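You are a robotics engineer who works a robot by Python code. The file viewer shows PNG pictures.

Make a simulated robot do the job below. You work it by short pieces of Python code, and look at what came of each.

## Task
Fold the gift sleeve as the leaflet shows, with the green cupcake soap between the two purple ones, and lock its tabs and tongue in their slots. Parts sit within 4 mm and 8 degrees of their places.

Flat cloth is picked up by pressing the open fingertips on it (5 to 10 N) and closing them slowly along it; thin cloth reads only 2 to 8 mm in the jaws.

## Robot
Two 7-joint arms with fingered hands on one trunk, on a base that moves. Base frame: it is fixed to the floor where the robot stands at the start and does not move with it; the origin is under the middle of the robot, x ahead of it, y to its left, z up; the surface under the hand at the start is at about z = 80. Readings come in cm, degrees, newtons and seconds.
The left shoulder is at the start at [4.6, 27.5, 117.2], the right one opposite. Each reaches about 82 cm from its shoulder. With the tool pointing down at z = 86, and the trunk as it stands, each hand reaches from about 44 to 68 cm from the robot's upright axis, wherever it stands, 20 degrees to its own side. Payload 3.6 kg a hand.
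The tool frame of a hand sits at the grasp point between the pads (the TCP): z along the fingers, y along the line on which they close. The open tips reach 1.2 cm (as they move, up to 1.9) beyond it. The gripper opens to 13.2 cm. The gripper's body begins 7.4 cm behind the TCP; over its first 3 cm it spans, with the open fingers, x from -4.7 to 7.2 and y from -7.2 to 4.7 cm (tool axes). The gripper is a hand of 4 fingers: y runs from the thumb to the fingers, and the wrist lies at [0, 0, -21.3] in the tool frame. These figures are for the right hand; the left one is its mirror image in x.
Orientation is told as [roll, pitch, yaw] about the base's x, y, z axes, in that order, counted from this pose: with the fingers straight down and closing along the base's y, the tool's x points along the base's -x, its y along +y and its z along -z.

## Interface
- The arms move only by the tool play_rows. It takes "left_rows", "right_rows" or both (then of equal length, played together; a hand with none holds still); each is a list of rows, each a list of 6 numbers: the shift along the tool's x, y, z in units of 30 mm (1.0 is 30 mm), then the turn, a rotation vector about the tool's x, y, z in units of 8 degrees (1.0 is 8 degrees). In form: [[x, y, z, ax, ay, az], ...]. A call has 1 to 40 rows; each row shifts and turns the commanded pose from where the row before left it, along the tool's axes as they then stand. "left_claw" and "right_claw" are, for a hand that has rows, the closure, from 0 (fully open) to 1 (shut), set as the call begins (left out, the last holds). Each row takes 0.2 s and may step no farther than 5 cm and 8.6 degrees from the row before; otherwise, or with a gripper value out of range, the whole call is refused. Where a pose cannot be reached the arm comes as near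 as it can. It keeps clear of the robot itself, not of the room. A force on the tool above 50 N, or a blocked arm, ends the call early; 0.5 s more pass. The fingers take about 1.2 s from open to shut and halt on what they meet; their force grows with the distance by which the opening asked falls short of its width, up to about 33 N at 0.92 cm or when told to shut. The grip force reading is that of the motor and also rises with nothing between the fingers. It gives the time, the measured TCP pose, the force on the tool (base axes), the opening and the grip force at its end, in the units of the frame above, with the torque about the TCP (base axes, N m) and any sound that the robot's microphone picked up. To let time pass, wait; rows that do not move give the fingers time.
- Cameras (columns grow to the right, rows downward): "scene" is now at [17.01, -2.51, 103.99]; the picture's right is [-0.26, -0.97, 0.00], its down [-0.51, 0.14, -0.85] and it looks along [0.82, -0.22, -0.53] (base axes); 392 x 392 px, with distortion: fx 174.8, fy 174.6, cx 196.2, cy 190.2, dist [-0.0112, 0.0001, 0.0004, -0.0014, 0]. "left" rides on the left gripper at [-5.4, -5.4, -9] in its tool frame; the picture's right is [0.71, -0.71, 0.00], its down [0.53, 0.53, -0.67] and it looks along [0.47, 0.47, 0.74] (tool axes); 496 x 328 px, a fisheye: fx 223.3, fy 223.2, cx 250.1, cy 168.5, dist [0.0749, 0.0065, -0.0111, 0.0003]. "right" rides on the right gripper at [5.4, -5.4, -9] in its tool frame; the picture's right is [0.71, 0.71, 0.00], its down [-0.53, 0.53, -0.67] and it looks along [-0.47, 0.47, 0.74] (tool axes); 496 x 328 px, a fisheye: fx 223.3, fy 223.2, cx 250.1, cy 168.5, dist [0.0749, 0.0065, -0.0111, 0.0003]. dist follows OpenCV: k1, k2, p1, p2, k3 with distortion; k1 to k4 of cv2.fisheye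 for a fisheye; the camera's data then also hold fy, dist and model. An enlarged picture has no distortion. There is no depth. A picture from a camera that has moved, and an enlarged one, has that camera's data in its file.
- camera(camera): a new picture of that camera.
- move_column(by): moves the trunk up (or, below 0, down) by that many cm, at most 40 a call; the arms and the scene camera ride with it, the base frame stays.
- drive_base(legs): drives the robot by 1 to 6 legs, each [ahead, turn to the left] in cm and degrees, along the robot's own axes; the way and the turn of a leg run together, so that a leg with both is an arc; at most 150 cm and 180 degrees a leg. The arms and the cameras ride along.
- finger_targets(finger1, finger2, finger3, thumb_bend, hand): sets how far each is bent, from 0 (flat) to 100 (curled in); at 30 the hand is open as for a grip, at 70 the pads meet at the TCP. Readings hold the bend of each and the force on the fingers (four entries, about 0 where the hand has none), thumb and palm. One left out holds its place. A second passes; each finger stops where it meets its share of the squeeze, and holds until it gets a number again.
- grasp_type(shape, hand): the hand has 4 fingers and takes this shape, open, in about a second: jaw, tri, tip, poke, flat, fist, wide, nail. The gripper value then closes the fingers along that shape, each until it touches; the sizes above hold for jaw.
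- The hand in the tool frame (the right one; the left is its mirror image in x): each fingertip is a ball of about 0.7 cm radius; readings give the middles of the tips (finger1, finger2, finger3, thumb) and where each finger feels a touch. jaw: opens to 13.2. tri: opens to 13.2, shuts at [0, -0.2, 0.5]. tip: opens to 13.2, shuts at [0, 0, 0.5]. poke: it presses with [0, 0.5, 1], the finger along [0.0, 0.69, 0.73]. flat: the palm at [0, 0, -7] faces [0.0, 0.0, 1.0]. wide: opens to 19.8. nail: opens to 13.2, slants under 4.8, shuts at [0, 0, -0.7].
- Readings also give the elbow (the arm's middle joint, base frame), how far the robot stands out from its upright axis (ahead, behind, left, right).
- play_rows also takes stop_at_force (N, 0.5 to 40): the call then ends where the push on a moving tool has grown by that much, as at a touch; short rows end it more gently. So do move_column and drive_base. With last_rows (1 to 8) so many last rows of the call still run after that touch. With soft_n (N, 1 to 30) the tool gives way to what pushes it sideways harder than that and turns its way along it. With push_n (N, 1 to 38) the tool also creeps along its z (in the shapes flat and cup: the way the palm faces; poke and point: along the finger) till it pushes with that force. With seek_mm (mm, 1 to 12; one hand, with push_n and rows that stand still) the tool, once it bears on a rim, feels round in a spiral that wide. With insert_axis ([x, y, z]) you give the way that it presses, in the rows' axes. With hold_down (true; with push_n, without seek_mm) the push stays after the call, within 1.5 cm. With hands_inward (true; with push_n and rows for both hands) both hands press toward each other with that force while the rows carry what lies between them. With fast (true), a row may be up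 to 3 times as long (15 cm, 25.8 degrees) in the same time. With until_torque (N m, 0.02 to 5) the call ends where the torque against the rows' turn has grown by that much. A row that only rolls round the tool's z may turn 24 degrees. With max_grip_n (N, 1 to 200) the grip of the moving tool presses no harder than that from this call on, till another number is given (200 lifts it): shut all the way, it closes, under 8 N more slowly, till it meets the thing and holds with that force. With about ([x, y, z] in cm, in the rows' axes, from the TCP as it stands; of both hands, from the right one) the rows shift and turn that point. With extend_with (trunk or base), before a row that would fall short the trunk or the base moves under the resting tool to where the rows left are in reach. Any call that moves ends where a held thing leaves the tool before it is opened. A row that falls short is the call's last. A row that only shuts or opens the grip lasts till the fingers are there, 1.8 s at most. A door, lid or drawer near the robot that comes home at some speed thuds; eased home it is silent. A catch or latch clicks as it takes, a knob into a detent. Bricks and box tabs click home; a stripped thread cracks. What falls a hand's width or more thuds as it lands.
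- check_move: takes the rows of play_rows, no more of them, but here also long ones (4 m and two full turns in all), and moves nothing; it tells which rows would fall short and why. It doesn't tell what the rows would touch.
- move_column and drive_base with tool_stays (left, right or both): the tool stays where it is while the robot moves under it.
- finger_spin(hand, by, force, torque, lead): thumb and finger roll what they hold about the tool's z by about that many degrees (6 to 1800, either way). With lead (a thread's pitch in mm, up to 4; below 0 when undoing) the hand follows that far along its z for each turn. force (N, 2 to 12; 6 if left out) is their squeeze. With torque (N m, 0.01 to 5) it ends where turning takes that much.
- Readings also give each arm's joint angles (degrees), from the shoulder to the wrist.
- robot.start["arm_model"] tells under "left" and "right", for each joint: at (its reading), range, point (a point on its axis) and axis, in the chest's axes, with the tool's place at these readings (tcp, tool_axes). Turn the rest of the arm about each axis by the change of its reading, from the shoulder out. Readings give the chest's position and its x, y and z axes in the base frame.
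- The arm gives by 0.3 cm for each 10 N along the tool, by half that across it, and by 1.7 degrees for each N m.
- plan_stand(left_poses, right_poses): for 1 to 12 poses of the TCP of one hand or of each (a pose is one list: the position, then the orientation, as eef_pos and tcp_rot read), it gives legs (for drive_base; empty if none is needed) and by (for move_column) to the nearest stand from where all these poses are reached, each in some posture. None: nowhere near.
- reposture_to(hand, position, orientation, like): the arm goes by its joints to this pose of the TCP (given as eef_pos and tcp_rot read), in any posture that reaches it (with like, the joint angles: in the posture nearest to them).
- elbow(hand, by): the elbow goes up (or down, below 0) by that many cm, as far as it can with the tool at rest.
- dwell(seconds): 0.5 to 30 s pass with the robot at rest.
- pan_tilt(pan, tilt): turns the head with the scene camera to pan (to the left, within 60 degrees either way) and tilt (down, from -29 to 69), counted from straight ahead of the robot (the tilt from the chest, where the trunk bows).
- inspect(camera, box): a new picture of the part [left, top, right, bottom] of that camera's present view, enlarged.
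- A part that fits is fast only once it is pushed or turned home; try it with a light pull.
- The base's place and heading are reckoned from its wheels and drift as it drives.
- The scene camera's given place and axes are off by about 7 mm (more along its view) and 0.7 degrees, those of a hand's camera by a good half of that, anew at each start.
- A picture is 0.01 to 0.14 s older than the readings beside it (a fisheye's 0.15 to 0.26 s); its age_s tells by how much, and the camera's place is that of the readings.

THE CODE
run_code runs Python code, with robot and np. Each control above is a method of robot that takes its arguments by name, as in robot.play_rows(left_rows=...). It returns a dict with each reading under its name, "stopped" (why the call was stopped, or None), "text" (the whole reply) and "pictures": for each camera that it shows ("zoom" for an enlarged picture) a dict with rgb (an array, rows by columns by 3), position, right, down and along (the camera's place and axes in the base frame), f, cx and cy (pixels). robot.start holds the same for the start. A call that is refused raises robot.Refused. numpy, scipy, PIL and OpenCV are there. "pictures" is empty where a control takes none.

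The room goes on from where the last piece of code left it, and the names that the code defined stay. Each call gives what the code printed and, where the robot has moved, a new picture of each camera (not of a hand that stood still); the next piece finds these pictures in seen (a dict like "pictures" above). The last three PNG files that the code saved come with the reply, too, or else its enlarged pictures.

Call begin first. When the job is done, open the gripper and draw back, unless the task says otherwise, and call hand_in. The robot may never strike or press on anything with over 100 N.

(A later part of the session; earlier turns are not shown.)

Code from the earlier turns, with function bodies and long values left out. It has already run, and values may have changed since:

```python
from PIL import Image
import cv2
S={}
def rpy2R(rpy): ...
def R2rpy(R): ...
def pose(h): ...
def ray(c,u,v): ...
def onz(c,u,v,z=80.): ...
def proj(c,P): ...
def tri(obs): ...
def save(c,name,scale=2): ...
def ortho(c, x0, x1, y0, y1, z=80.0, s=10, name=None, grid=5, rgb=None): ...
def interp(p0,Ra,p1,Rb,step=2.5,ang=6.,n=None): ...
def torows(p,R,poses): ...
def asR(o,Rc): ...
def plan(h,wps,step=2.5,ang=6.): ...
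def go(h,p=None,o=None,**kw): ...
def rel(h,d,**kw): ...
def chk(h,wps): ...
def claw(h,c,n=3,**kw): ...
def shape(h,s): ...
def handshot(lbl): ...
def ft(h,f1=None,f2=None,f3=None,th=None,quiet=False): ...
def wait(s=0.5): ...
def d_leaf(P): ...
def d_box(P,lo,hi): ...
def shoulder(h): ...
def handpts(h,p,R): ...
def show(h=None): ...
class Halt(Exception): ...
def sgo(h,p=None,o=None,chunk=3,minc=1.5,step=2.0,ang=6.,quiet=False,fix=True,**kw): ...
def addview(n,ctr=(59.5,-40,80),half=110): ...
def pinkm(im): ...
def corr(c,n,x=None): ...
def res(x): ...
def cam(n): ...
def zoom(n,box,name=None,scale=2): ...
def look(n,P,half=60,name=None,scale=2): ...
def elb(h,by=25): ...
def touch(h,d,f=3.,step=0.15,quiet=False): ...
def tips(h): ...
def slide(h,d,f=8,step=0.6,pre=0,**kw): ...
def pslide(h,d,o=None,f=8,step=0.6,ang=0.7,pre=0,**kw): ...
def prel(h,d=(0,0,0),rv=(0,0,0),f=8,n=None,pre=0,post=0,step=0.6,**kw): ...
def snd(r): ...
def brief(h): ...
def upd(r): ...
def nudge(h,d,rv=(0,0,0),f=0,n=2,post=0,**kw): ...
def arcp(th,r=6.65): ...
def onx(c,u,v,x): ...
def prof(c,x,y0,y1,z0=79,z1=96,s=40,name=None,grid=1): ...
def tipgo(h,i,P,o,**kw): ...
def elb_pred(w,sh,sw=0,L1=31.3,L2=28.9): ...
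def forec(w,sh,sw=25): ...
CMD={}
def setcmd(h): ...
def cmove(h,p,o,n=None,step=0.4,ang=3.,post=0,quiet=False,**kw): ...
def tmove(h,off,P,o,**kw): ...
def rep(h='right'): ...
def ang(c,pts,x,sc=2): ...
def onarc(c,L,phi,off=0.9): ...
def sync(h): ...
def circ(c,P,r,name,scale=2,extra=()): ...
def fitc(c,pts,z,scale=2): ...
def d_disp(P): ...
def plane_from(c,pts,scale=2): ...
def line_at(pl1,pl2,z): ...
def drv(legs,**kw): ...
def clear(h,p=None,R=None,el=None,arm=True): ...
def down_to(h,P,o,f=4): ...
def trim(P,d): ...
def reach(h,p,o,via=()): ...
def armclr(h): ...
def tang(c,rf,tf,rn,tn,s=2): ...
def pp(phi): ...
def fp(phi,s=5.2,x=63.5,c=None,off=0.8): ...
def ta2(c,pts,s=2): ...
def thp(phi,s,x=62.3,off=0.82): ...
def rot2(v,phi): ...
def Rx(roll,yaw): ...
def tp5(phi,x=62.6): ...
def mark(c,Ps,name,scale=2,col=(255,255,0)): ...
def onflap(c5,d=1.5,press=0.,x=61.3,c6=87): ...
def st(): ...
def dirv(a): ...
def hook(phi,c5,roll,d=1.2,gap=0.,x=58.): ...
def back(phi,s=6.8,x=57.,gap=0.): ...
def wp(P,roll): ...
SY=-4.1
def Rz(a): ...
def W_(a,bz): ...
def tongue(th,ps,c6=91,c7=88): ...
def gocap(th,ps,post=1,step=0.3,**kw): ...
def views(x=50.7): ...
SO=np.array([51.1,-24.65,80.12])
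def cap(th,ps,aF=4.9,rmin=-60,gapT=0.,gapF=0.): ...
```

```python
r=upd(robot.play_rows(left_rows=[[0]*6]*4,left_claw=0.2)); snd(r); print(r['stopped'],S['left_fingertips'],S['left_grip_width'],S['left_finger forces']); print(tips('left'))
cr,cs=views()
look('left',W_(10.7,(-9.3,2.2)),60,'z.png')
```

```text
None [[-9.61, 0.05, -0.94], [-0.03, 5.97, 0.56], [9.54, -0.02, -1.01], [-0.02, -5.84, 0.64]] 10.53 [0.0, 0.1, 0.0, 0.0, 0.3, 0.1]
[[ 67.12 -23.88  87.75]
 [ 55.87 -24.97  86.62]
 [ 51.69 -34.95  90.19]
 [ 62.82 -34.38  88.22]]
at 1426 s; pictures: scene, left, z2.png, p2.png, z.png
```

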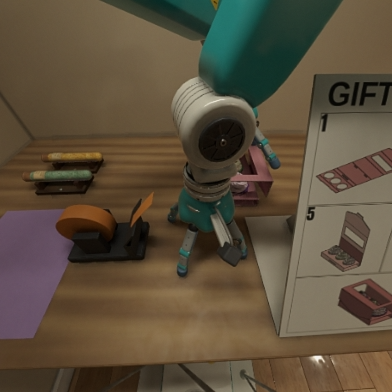

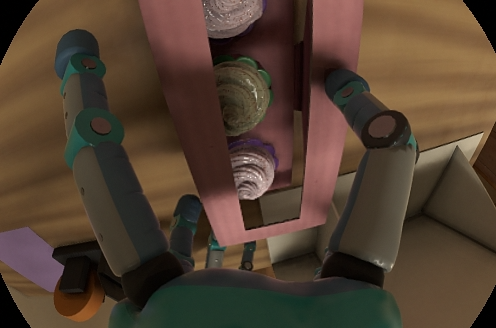

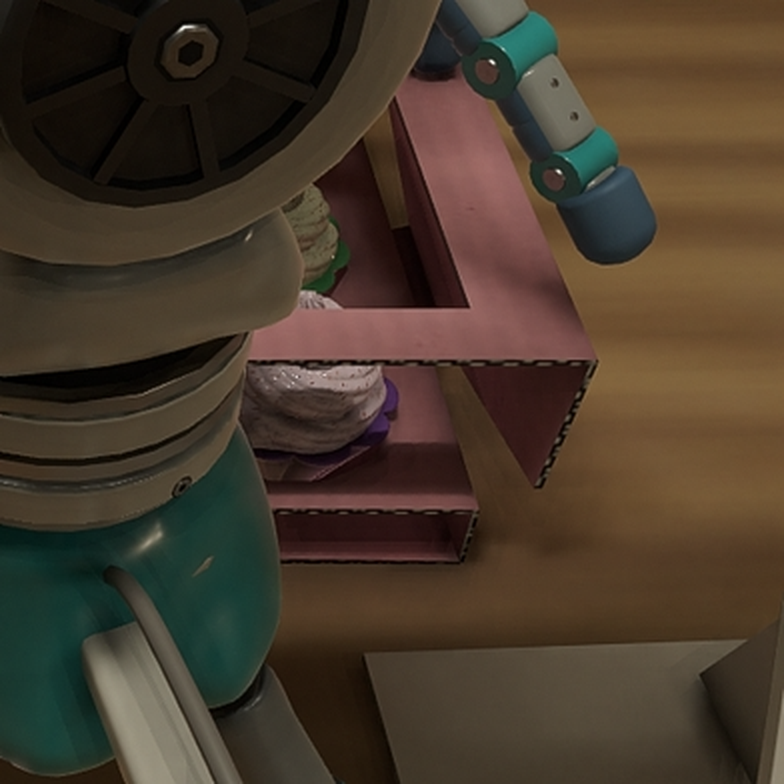

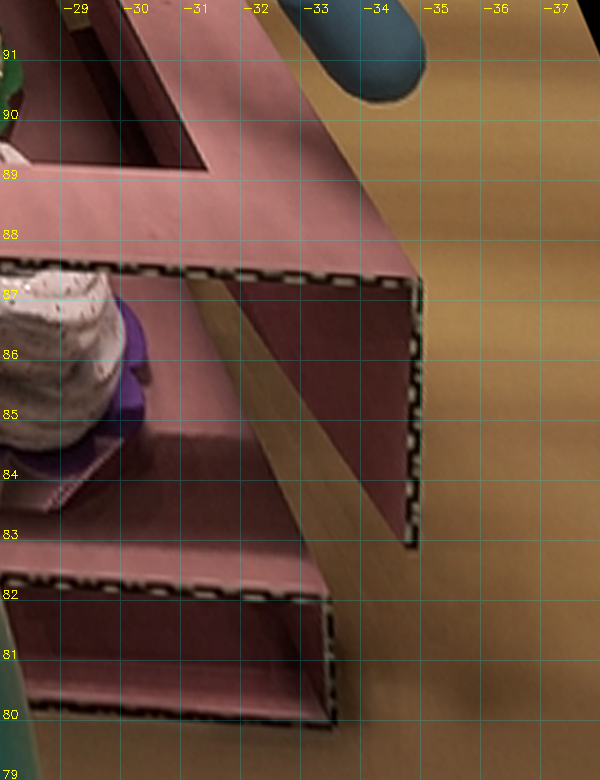

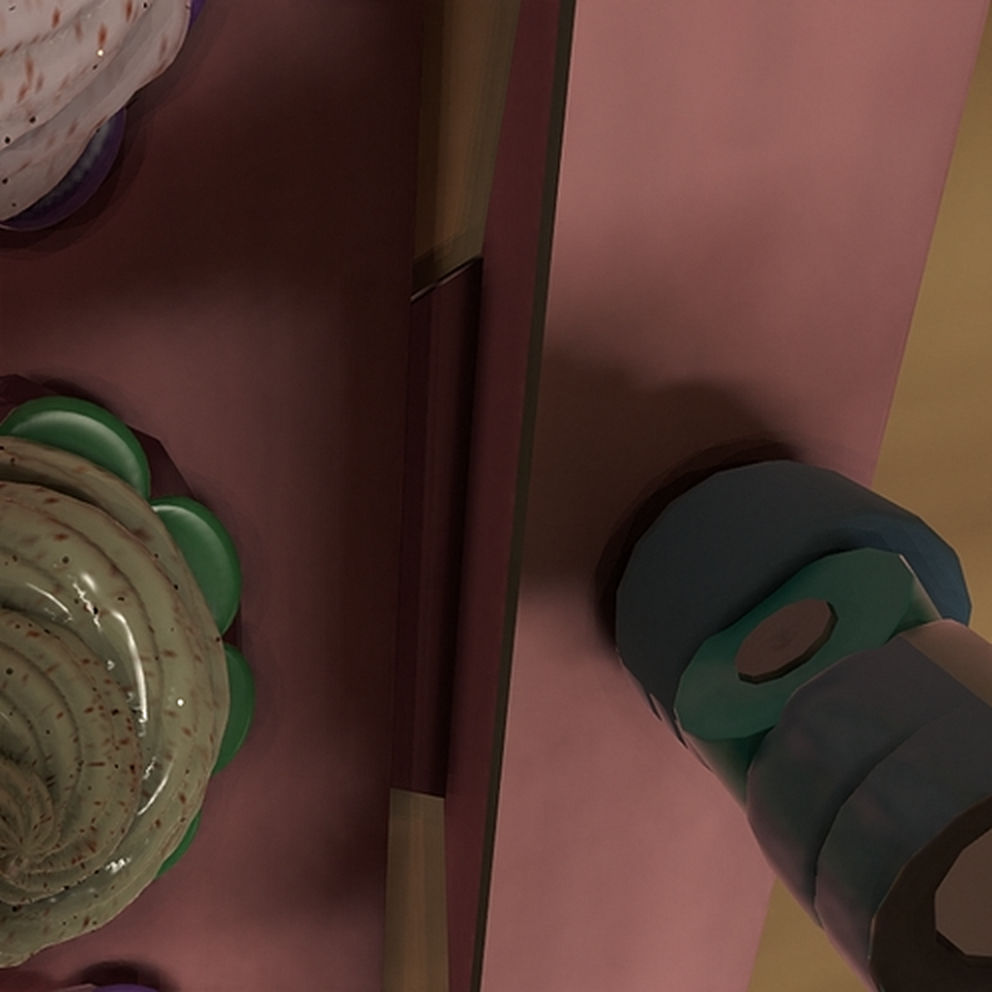

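```python
by=Rz(SY)@np.array([0,1.,0])
for k in range(3):
    p,R=CMD['left']; r=cmove('left',p+0.3*by,R,n=3,post=2,quiet=True)
    t=tips('left'); print(k,'f2',t[1],'th',t[3],S['left_finger forces'][:5],S['left_grip_width'],r.get('heard'))
cr,cs=views()
look('left',W_(10.7,(-9.3,2.2)),60,'z.png')
```

```text
0 f2 [ 56.05 -24.62  86.56] th [ 63.   -34.03  88.16] [0.0, 0.1, 0.0, 0.0, 0.1] 10.54 None
1 f2 [ 56.12 -24.36  86.52] th [ 63.19 -33.91  88.32] [0.1, 0.1, 0.1, 0.0, 0.3] 10.57 None
2 f2 [ 56.13 -24.04  86.57] th [ 63.2  -33.59  88.37] [0.0, 0.1, 0.1, 0.0, 0.4] 10.6 None
at 1429 s; pictures: scene, left, z2.png, p2.png, z.png
```

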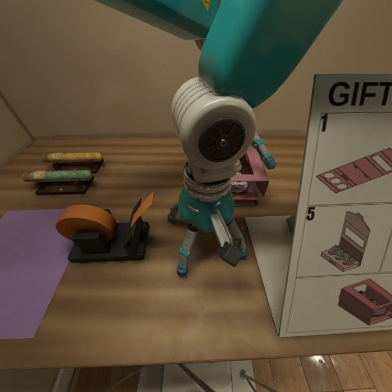

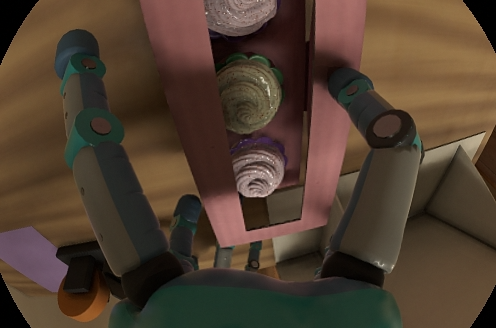

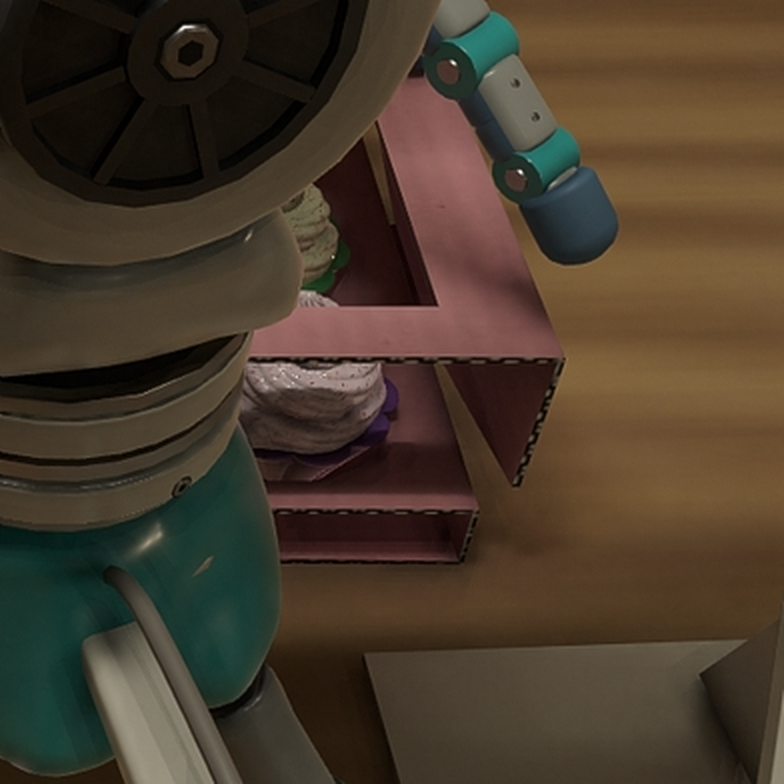

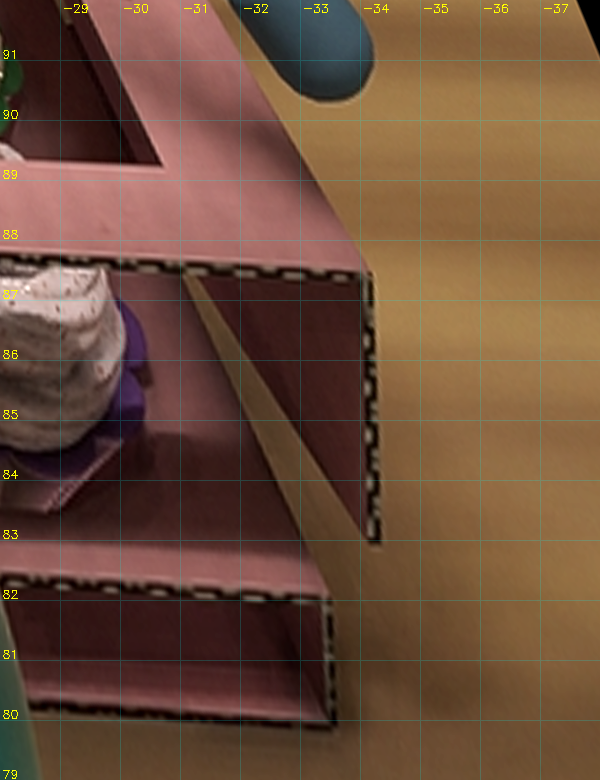

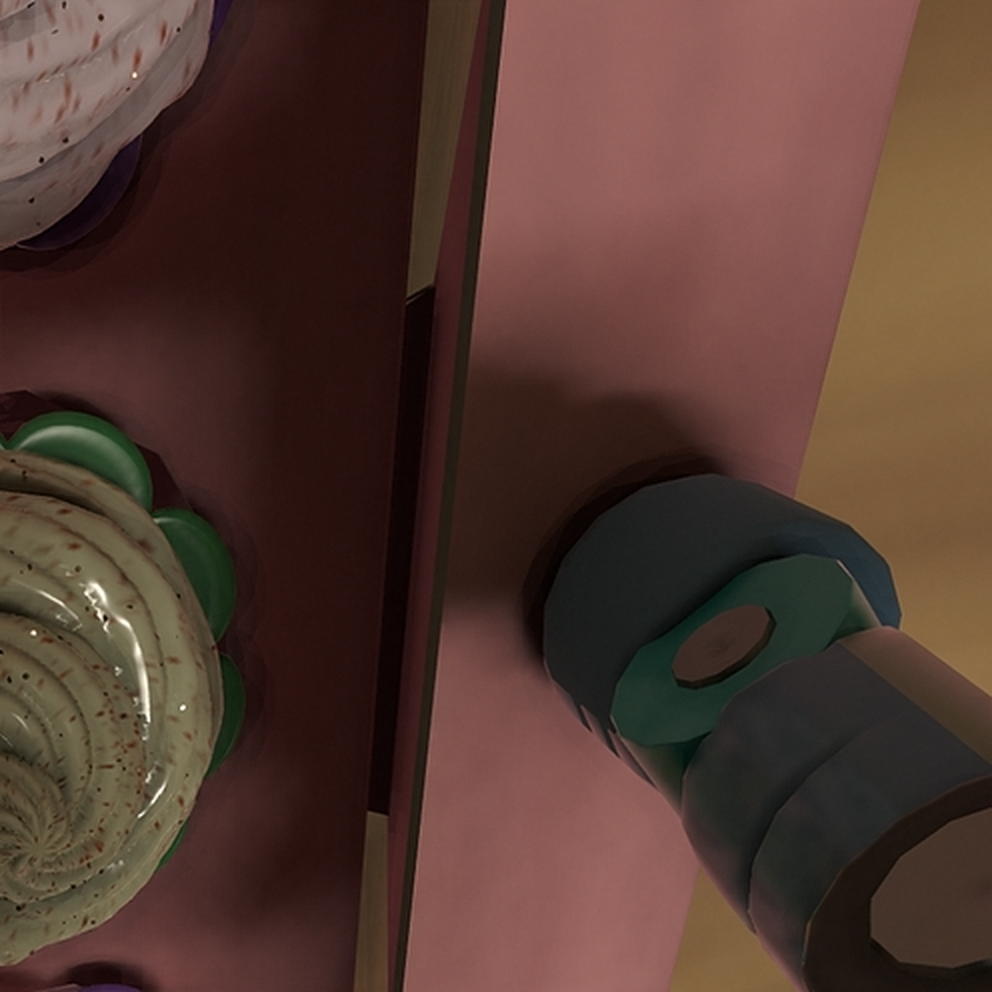

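```python
for k in range(2):
    p,R=CMD['left']; r=cmove('left',p+0.3*by+np.array([0,0,-0.03]),R,n=3,post=2,quiet=True)
    t=tips('left'); print(k,'f2',t[1],'th',t[3],S['left_finger forces'][:5],S['left_grip_width'],r.get('heard'))
cr,cs=views()
look('left',W_(10.7,(-9.3,2.2)),60,'z.png')
```

```text
extra: {'heard': 'click'}
0 f2 [ 56.14 -23.79  86.47] th [ 63.13 -33.22  88.13] [0.0, 0.0, 0.0, 0.1, 0.4] 10.6 click
1 f2 [ 56.11 -23.47  86.59] th [ 63.1  -32.9   88.25] [0.1, 0.0, 0.1, 0.0, 0.4] 10.54 None
at 1432 s; pictures: scene, left, z2.png, p2.png, z.png
```

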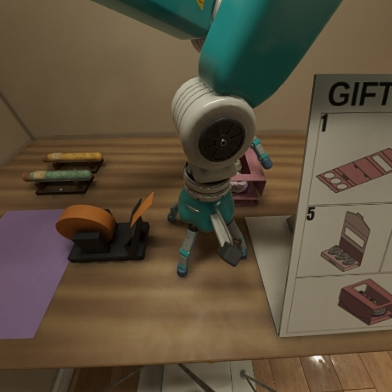

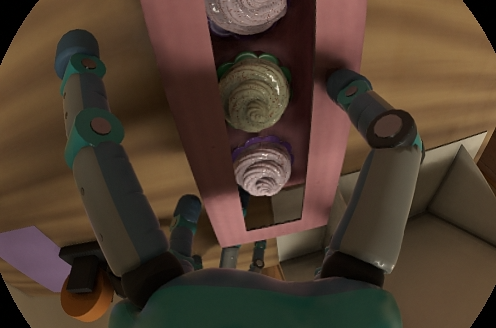

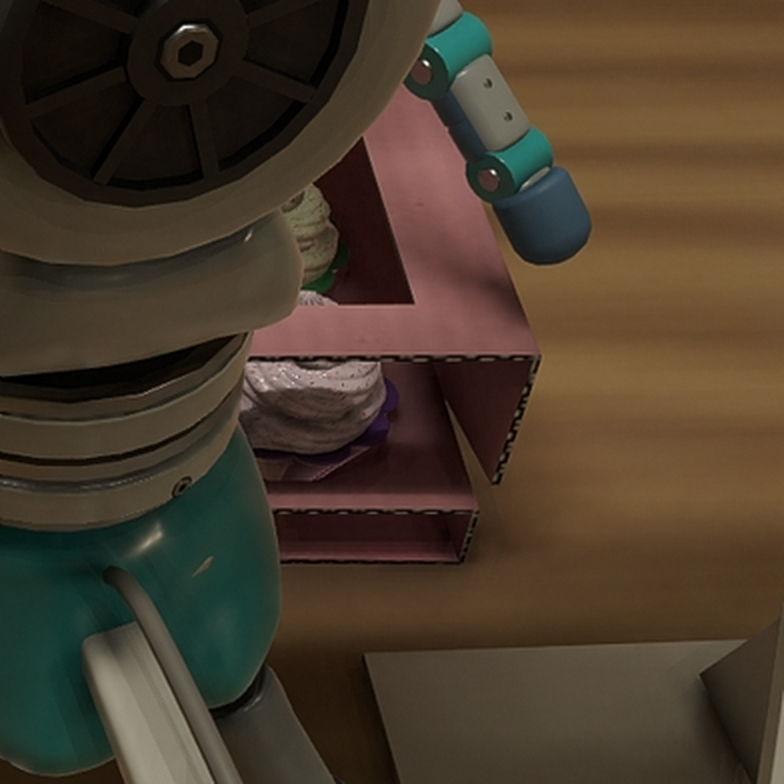

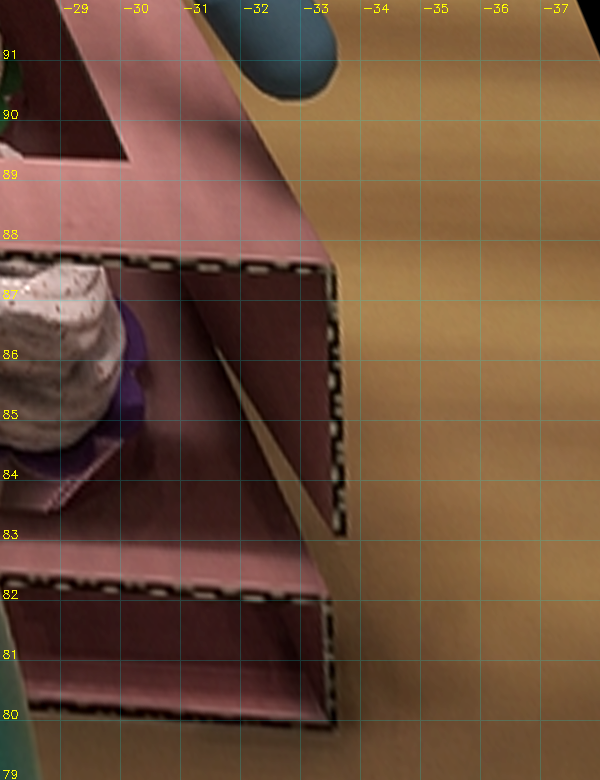

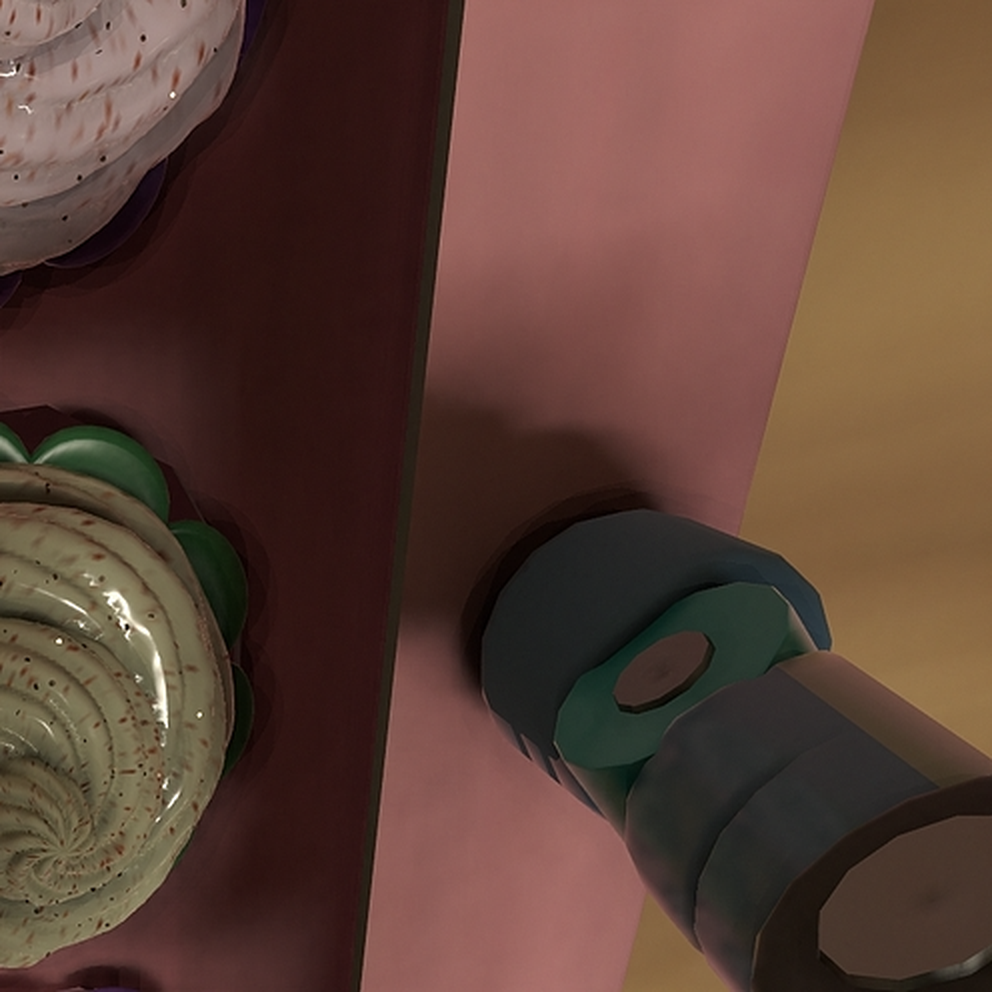

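```python
p,R=CMD['left']; r=cmove('left',p+0.1*by+np.array([0,0,0.7]),R,n=5,post=2); print(r.get('heard'))
p,R=CMD['left']; r=cmove('left',p+0.5*by+np.array([0,0,3.0]),R,n=5,post=2); print(r.get('heard'))
r=upd(robot.dwell(seconds=3)); print(r.get('heard'))
cr,cs=views(); prof(cr,50.9,-38,-18,79,91,45,'p.png')
```

```text
l p [59.61, -27.97, 88.61] F [0.2, -0.3, 0.3] ff [0.0, 0.1, 0.0, 0.0, 0.1, 0.0] touch None | other F [-0.5, -0.3, 3.0]
None
l p [59.67, -27.54, 91.81] F [-0.3, -0.1, -0.3] ff [0.0, 0.0, 0.0, 0.1, 0.0, 0.1] touch None | other F [-0.2, 0.3, 2.9]
None
None
at 1438 s; pictures: scene, left, z2.png, p2.png, p.png
```

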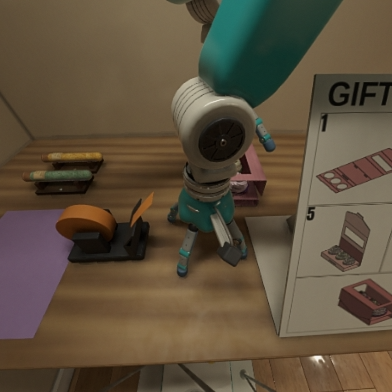

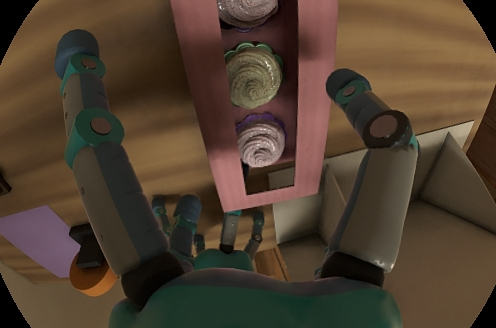

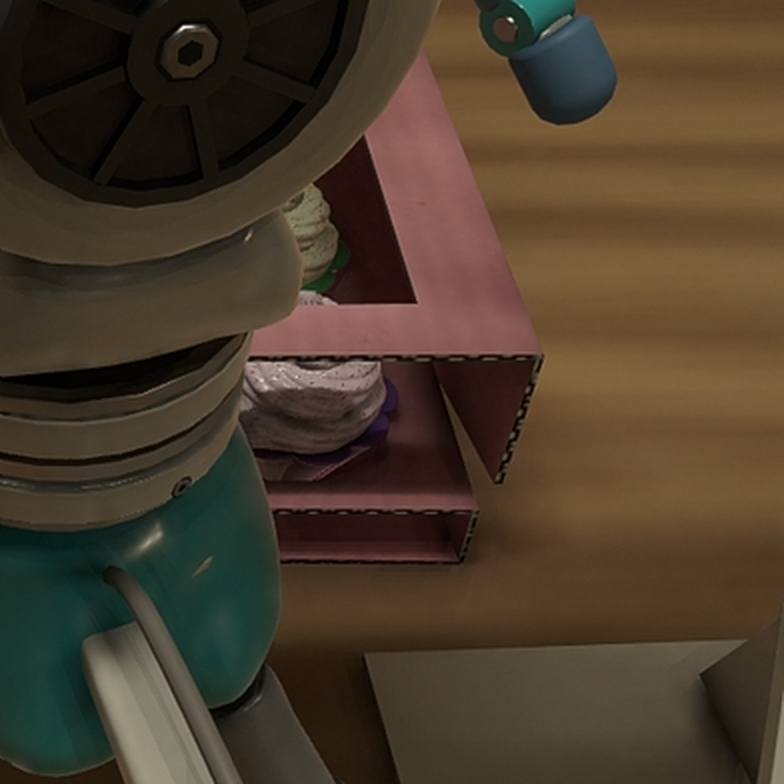

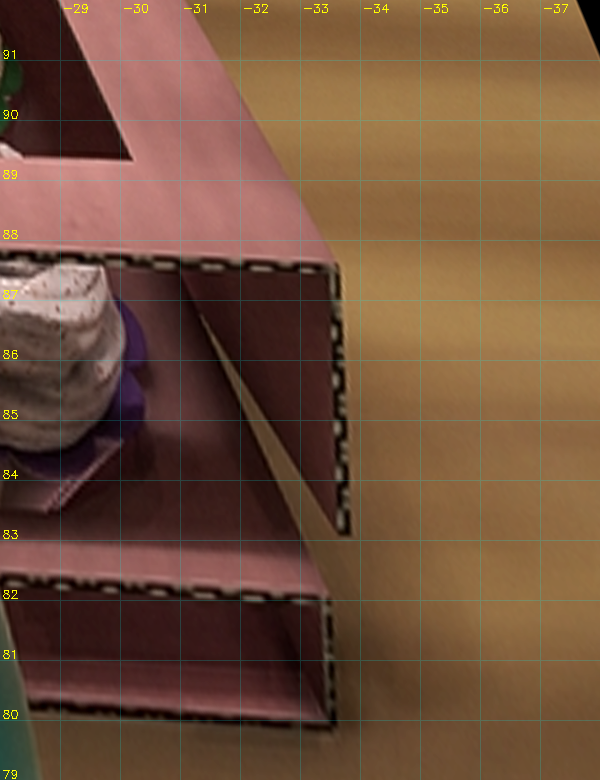

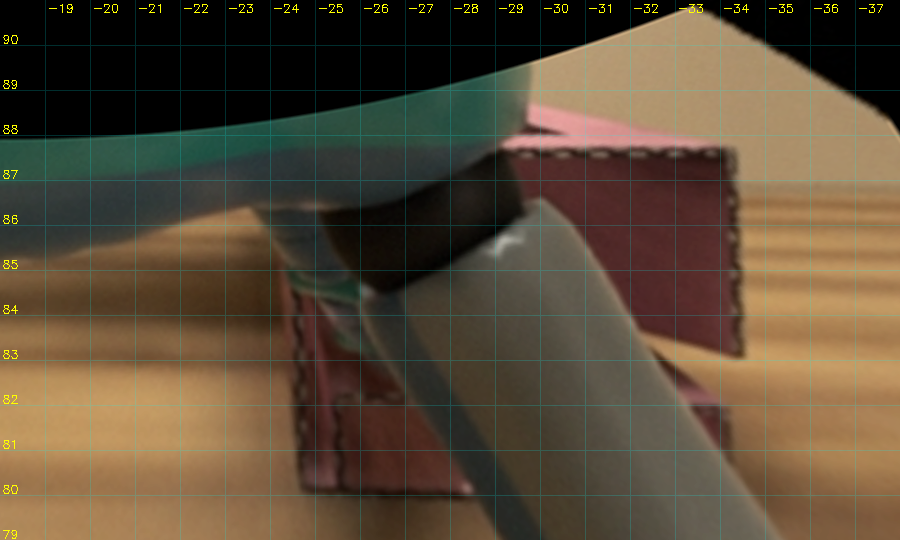

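```python
sgo('left',(62,-24,99),Rz(SY)@Rx(-10,20),quiet=True); sgo('left',(62,-10,102),(0,0,0))
setcmd('right'); p,R=CMD['right']
cmove('right',p+np.array([-0.25,0.1,0.9]),R,n=5,post=2); print(tips('right'),clear('right'))
cmove('right',p+np.array([-1.0,0.35,1.6]),R,n=4,post=1); print(tips('right'),clear('right'))
cmove('right',p+np.array([-2.0,0.7,2.6]),R,n=4,post=2); print(tips('right'),clear('right'))
cr=cam('right'); prof(cr,50.9,-38,-18,79,91,45,'p.png')
```

```text
left pos [62.03, -9.88, 101.93] rot [0.3, 0.0, 0.0] F [-0.1, 0.0, 0.1] w 10.61 ff [0.0, 0.0, 0.1, 0.0, 0.0, 0.0] elb [46.46, 13.6, 129.2] clr (11.6, 'hand-wall')
r p [43.32, -21.33, 82.15] F [-0.3, 0.4, 0.4] ff [0.0, 0.1, 0.0, 0.0, 0.0, 0.0] touch None | other F [0.1, 0.1, 0.6]
[[ 37.17 -17.42  81.47]
 [ 47.25 -15.21  81.65]
 [ 51.63 -26.71  83.4 ]
 [ 39.49 -27.39  81.51]] (0.9, 'fore-leaf')
r p [42.36, -20.94, 82.75] F [-0.5, -0.5, 1.5] ff [0.1, 0.1, 0.0, 0.0, 0.0, 0.1] touch None | other F [0.4, -0.4, -0.5]
[[ 36.21 -17.03  82.07]
 [ 46.29 -14.82  82.25]
 [ 50.67 -26.32  84.  ]
 [ 38.53 -27.    82.11]] (1.6, 'fore-leaf')
r p [41.47, -20.67, 83.65] F [0.9, -0.2, 0.8] ff [0.1, 0.0, 0.0, 0.1, 0.1, 0.0] touch None | other F [0.6, 0.3, 0.6]
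[[ 35.32 -16.76  82.97]
 [ 45.4  -14.55  83.15]
 [ 49.78 -26.05  84.9 ]
 [ 37.64 -26.73  83.01]] (2.4, 'fore-leaf')
at 1448 s; pictures: scene, right, left, p.png
```

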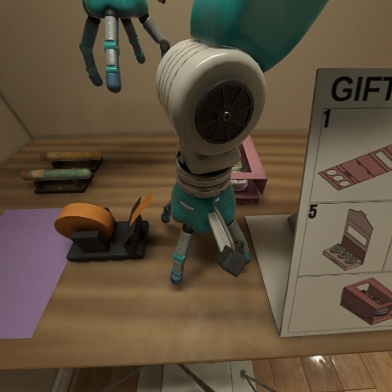

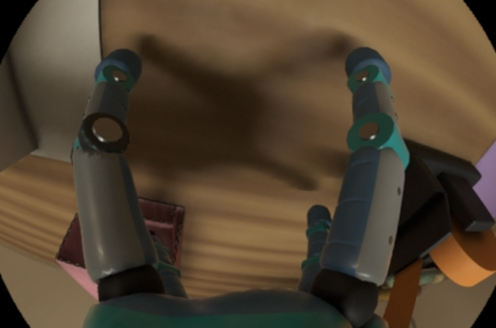

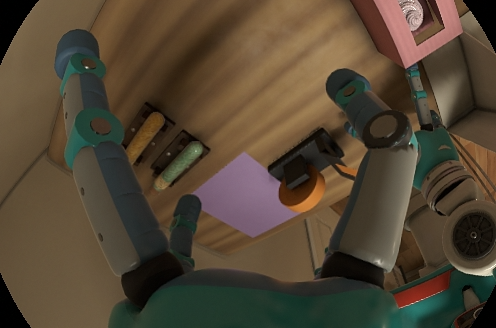

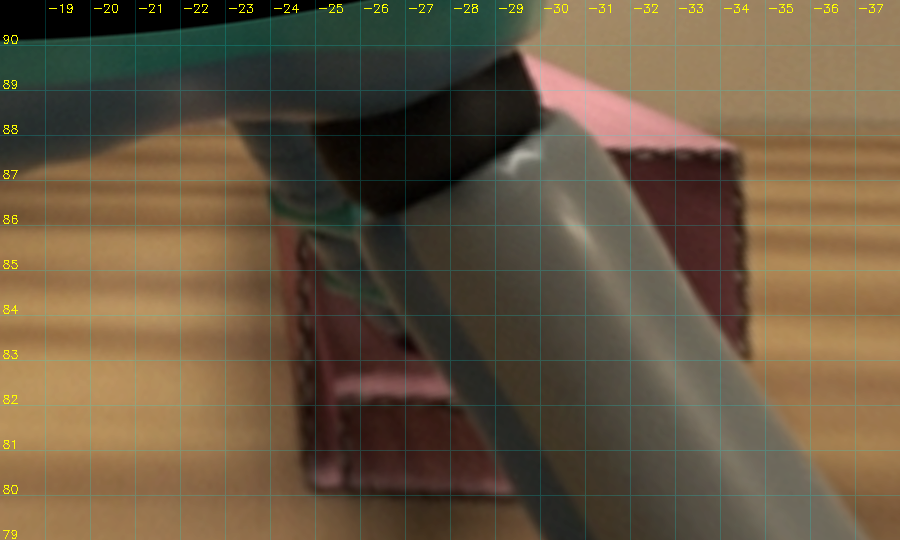

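```python
ft('right',55,55,55,55); print(tips('right'),clear('right'))
sgo('right',(42.0,-21.2,90),(0,0,-33),minc=0.8); sgo('right',(42.0,-21.2,103),(0,0,-33),minc=0.8)
cr=cam('right'); save(cr,'r.png',2)
cs=look('scene',(58,-29,84),50,'z2.png')
```

```text
right tips [[3.6, 0.0, 0.68], [0.03, 3.36, 0.71], [-6.11, -0.07, 1.07], [0.01, -3.36, 0.61]] bend [52.0, 53.0, 35.0, 55.0] ff [0.0, 0.0, 0.0, 0.1, 0.1, 0.0]
[[ 38.45 -18.74  82.93]
 [ 43.27 -17.85  82.93]
 [ 46.57 -24.06  82.59]
 [ 39.64 -23.51  83.01]] (2.3, 'fore-leaf')
right pos [42.09, -21.16, 90.2] rot [0.1, 0.5, -33.3] F [-0.4, 0.7, 0.0] w 2.96 ff [0.1, 0.0, 0.0, 0.1, 0.0, 0.0] elb [42.54, -39.2, 134.04] clr (2.8, 'hand-disp')
right pos [41.99, -21.27, 102.88] rot [0.1, -0.2, -32.8] F [0.3, 0.3, 0.0] w 2.96 ff [0.1, 0.0, 0.0, 0.1, 0.1, 0.0] elb [39.52, -43.87, 142.36] clr (5.0, 'hand-leaf')
at 1456 s; pictures: scene, right, r.png, z2.png
```

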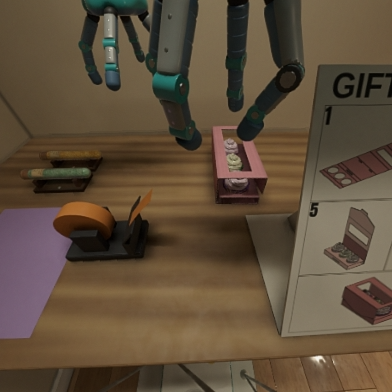

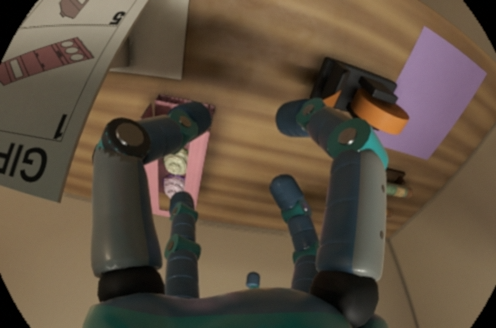

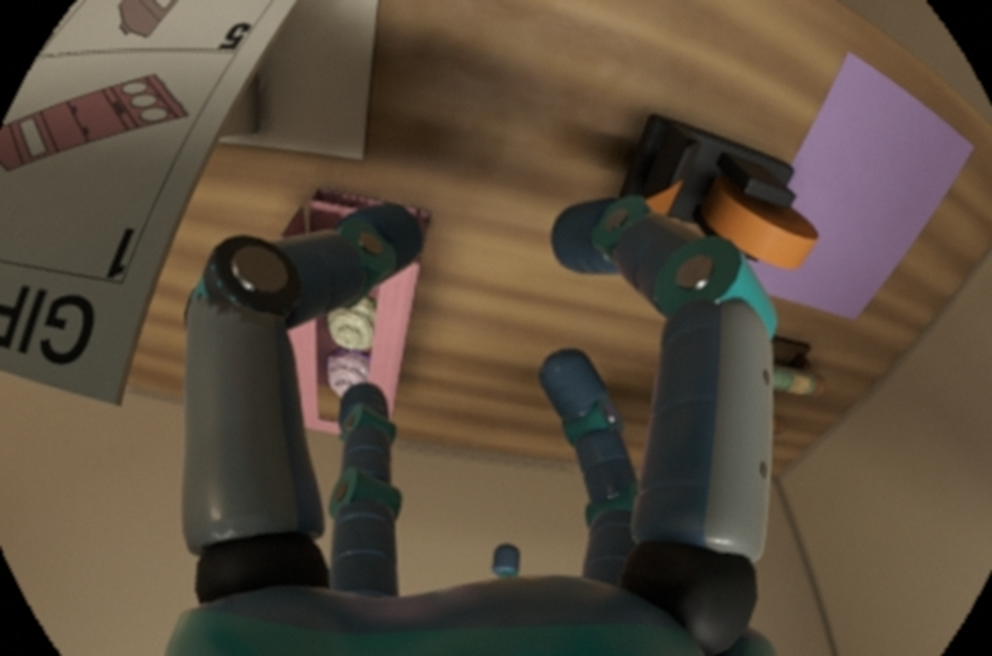

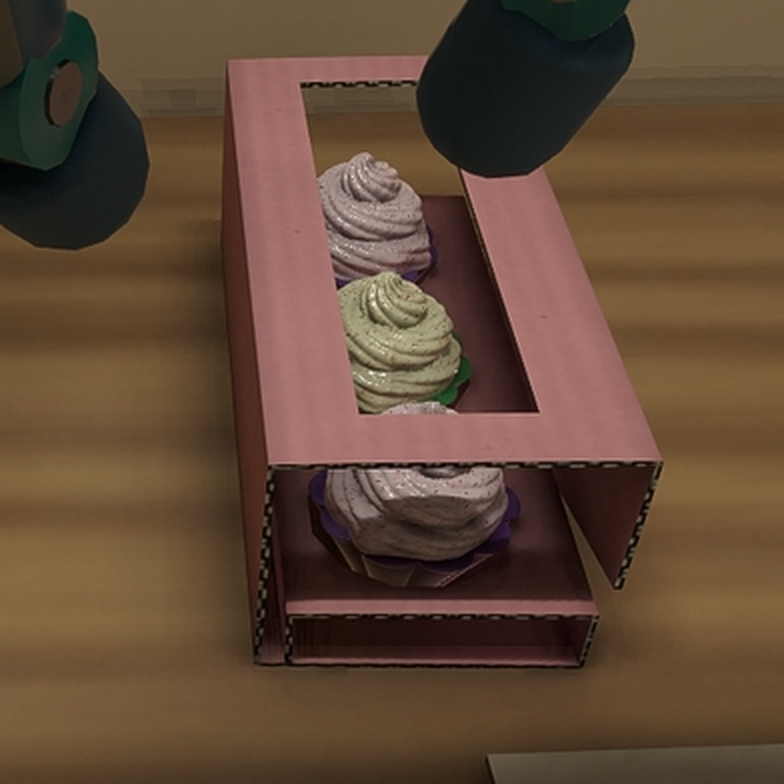

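```python
def prof2(c,a,b0,b1,z0,z1,s=70,name=None):
    zs_=np.arange(z1,z0,-1/s); bs=np.arange(b1,b0,-1/s); Z,B=np.meshgrid(zs_,bs,indexing='ij')
    P=SO+(Rz(SY)@np.stack([np.full(Z.size,a),B.ravel(),Z.ravel()])).T
    q=proj(c,P).astype(np.float32); im=cv2.remap(c['rgb'],q[:,0].reshape(Z.shape),q[:,1].reshape(Z.shape),cv2.INTER_CUBIC)
    im=np.clip(im.astype(float)*1.4,0,255).astype(np.uint8); ov=im.copy()
    for z in np.arange(np.ceil(z0),z1): r=int(round((z1-z)*s)); cv2.line(ov,(0,r),(im.shape[1],r),(0,255,255),1)
    for y in np.arange(np.ceil(b0),b1): r=int(round((b1-y)*s)); cv2.line(ov,(r,0),(r,im.shape[0]),(0,255,255),1)
    im=cv2.addWeighted(im,0.8,ov,0.2,0)
    if name: Image.fromarray(im).save(name)
cs=look('scene',(52,-29,84),34); prof2(cs,0,-11,2,-1,9,70,'p2.png')
for p,o in [((62,-24,97),(-8,0,35)),((64,-26,96),(-8,0,45)),((66,-27,96),(-8,0,45)),((57,-28,96),(-8,0,45))]: reach('left',np.array(p,float),Rx(o[0],o[2]).round(3)) 
```

```text
left [ 62. -24.  97.] [[-0.82 -0.57  0.  ]
 [-0.57  0.81 -0.14]
 [ 0.08 -0.11 -0.99]] every row is in reach
left [ 64. -26.  96.] [[-0.71 -0.71  0.  ]
 [-0.7   0.7  -0.14]
 [ 0.1  -0.1  -0.99]] every row is in reach
left [ 66. -27.  96.] [[-0.71 -0.71  0.  ]
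 [-0.7   0.7  -0.14]
 [ 0.1  -0.1  -0.99]] left hand would fall short: row 4 (row 4: the arm is stretched; short by 1.0 cm and 2.0 degrees; the last pose is in reach with the trunk moved by -10.0 cm; with extend_w
left [ 57. -28.  96.] [[-0.71 -0.71  0.  ]
 [-0.7   0.7  -0.14]
 [ 0.1  -0.1  -0.99]] every row is in reach
at 1456 s; pictures: scene, p2.png
```

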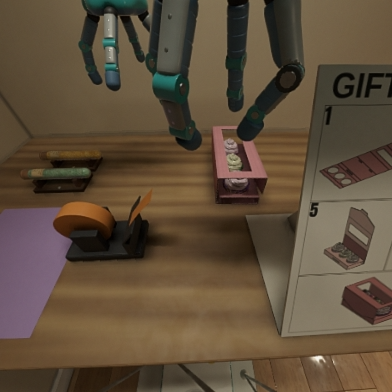

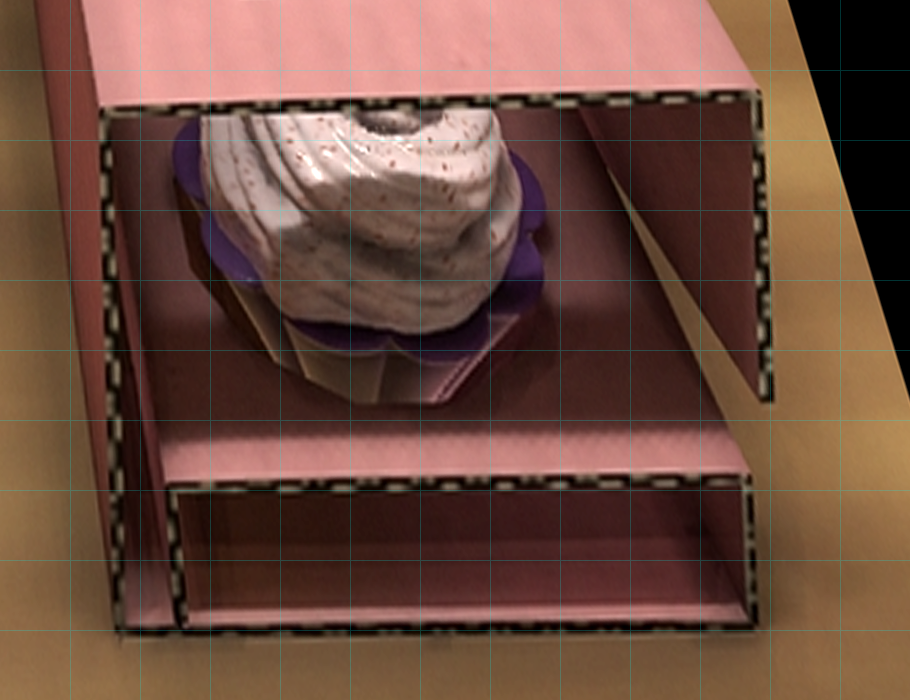

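```python
sgo('left',(62,-22,98),Rx(-8,35),quiet=True); sgo('left',(60,-28.5,97),Rx(-8,42)); robot.dwell(seconds=0.5)
cl=cam('left'); print(cl['position']); save(cl,'l.png',2)
zs=[]
for i,a in enumerate([3.8,10.7,17.6]):
    z=look('left',W_(a,(-4.6,3)),42); zs.append(z)
Image.fromarray(np.hstack([cv2.resize(np.clip(z['rgb']*1.3,0,255).astype(np.uint8),(600,600),interpolation=cv2.INTER_CUBIC) for z in zs])).save('z.png')
```

```text
left pos [59.89, -28.37, 96.93] rot [-5.8, 5.3, 41.8] F [-0.2, 0.6, 0.8] w 10.61 ff [0.0, 0.1, 0.0, 0.0, 0.0, 0.1] elb [45.26, -1.25, 124.01] clr (11.2, 'hand-leaf')
[ 67.59 -27.7  106.73]
at 1462 s; pictures: scene, left, l.png, z.png
```

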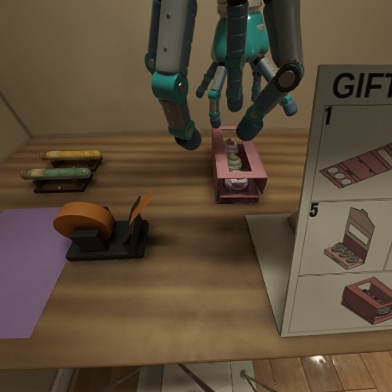

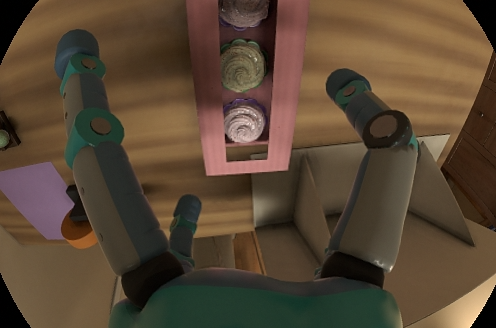

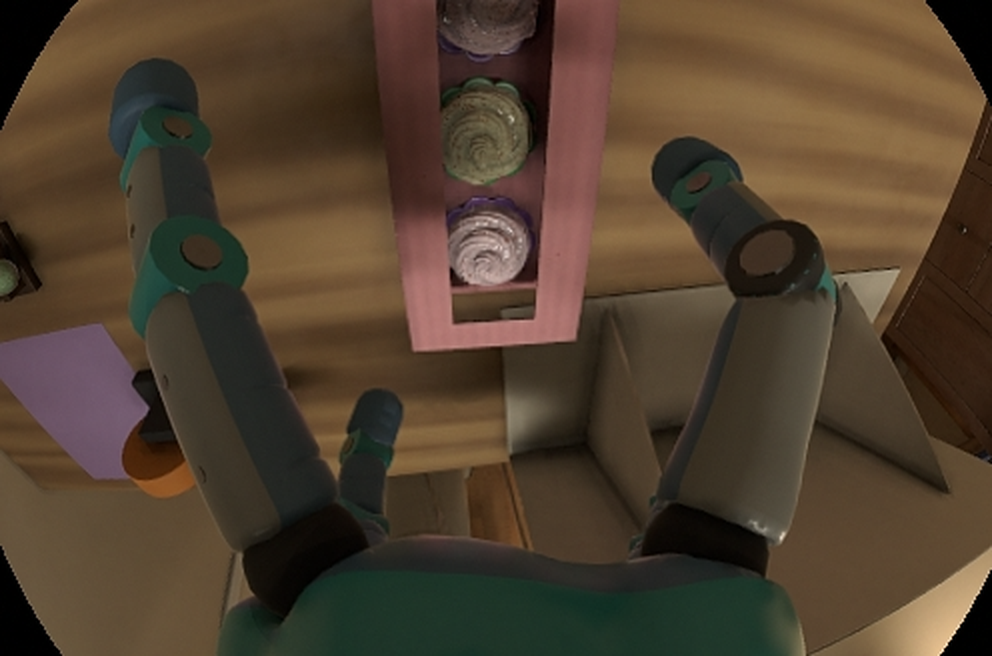

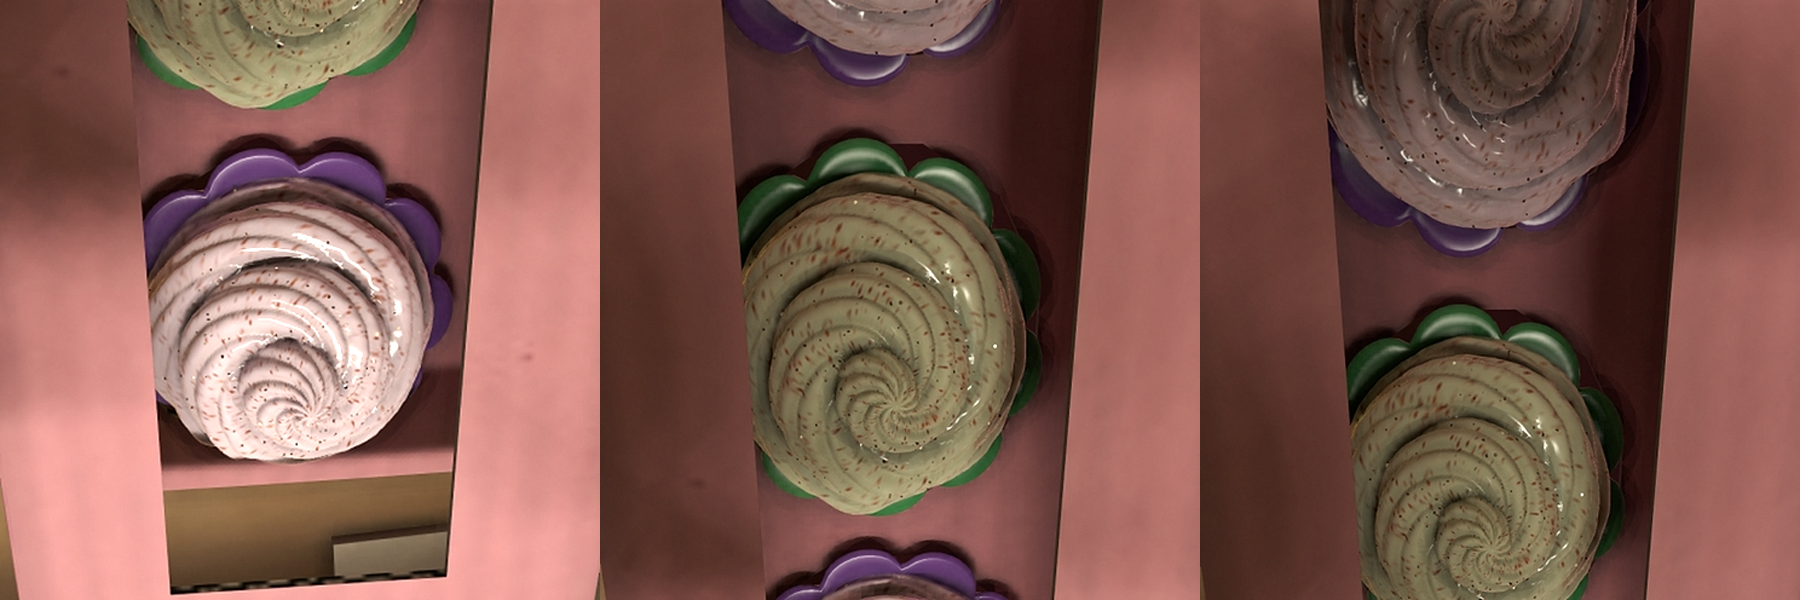

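```python
def ortho2(c,a0,a1,b0,b1,z,s=50,grid=True,gain=1.5):
    As=np.arange(a0,a1,1/s); Bs=np.arange(b1,b0,-1/s); B,A=np.meshgrid(Bs,As,indexing='ij')
    P=SO+(Rz(SY)@np.stack([A.ravel(),B.ravel(),np.full(A.size,z-SO[2])])).T
    q=proj(c,P).astype(np.float32); im=cv2.remap(c['rgb'],q[:,0].reshape(A.shape),q[:,1].reshape(A.shape),cv2.INTER_CUBIC)
    im=np.clip(im.astype(float)*gain,0,255).astype(np.uint8); ov=im.copy()
    for y in np.arange(np.ceil(b0),b1): r=int(round((b1-y)*s)); cv2.line(ov,(0,r),(im.shape[1],r),(0,255,255),1)
    for x in np.arange(np.ceil(a0),a1): r=int(round((x-a0)*s)); cv2.line(ov,(r,0),(r,im.shape[0]),(0,255,255),1)
    im=cv2.addWeighted(im,0.8,ov,0.2,0)
    for y in np.arange(np.ceil(b0),b1): r=int(round((b1-y)*s)); cv2.putText(im,'%g'%y,(2,r-2),0,0.45,(255,255,0),1)
    for x in np.arange(np.ceil(a0),a1): r=int(round((x-a0)*s)); cv2.putText(im,'%g'%x,(r+2,12),0,0.45,(255,255,0),1)
    return im
z=zoom('left',[165,10,335,180])
i1=ortho2(z,-2,19,-10,1,82.75,60); i2=ortho2(z,-2,19,-10.5,1.5,87.67,60)
Image.fromarray(i1).save('o1.png'); Image.fromarray(i2).save('o2.png')
```

```text
at 1462 s; pictures: o1.png, o2.png
```

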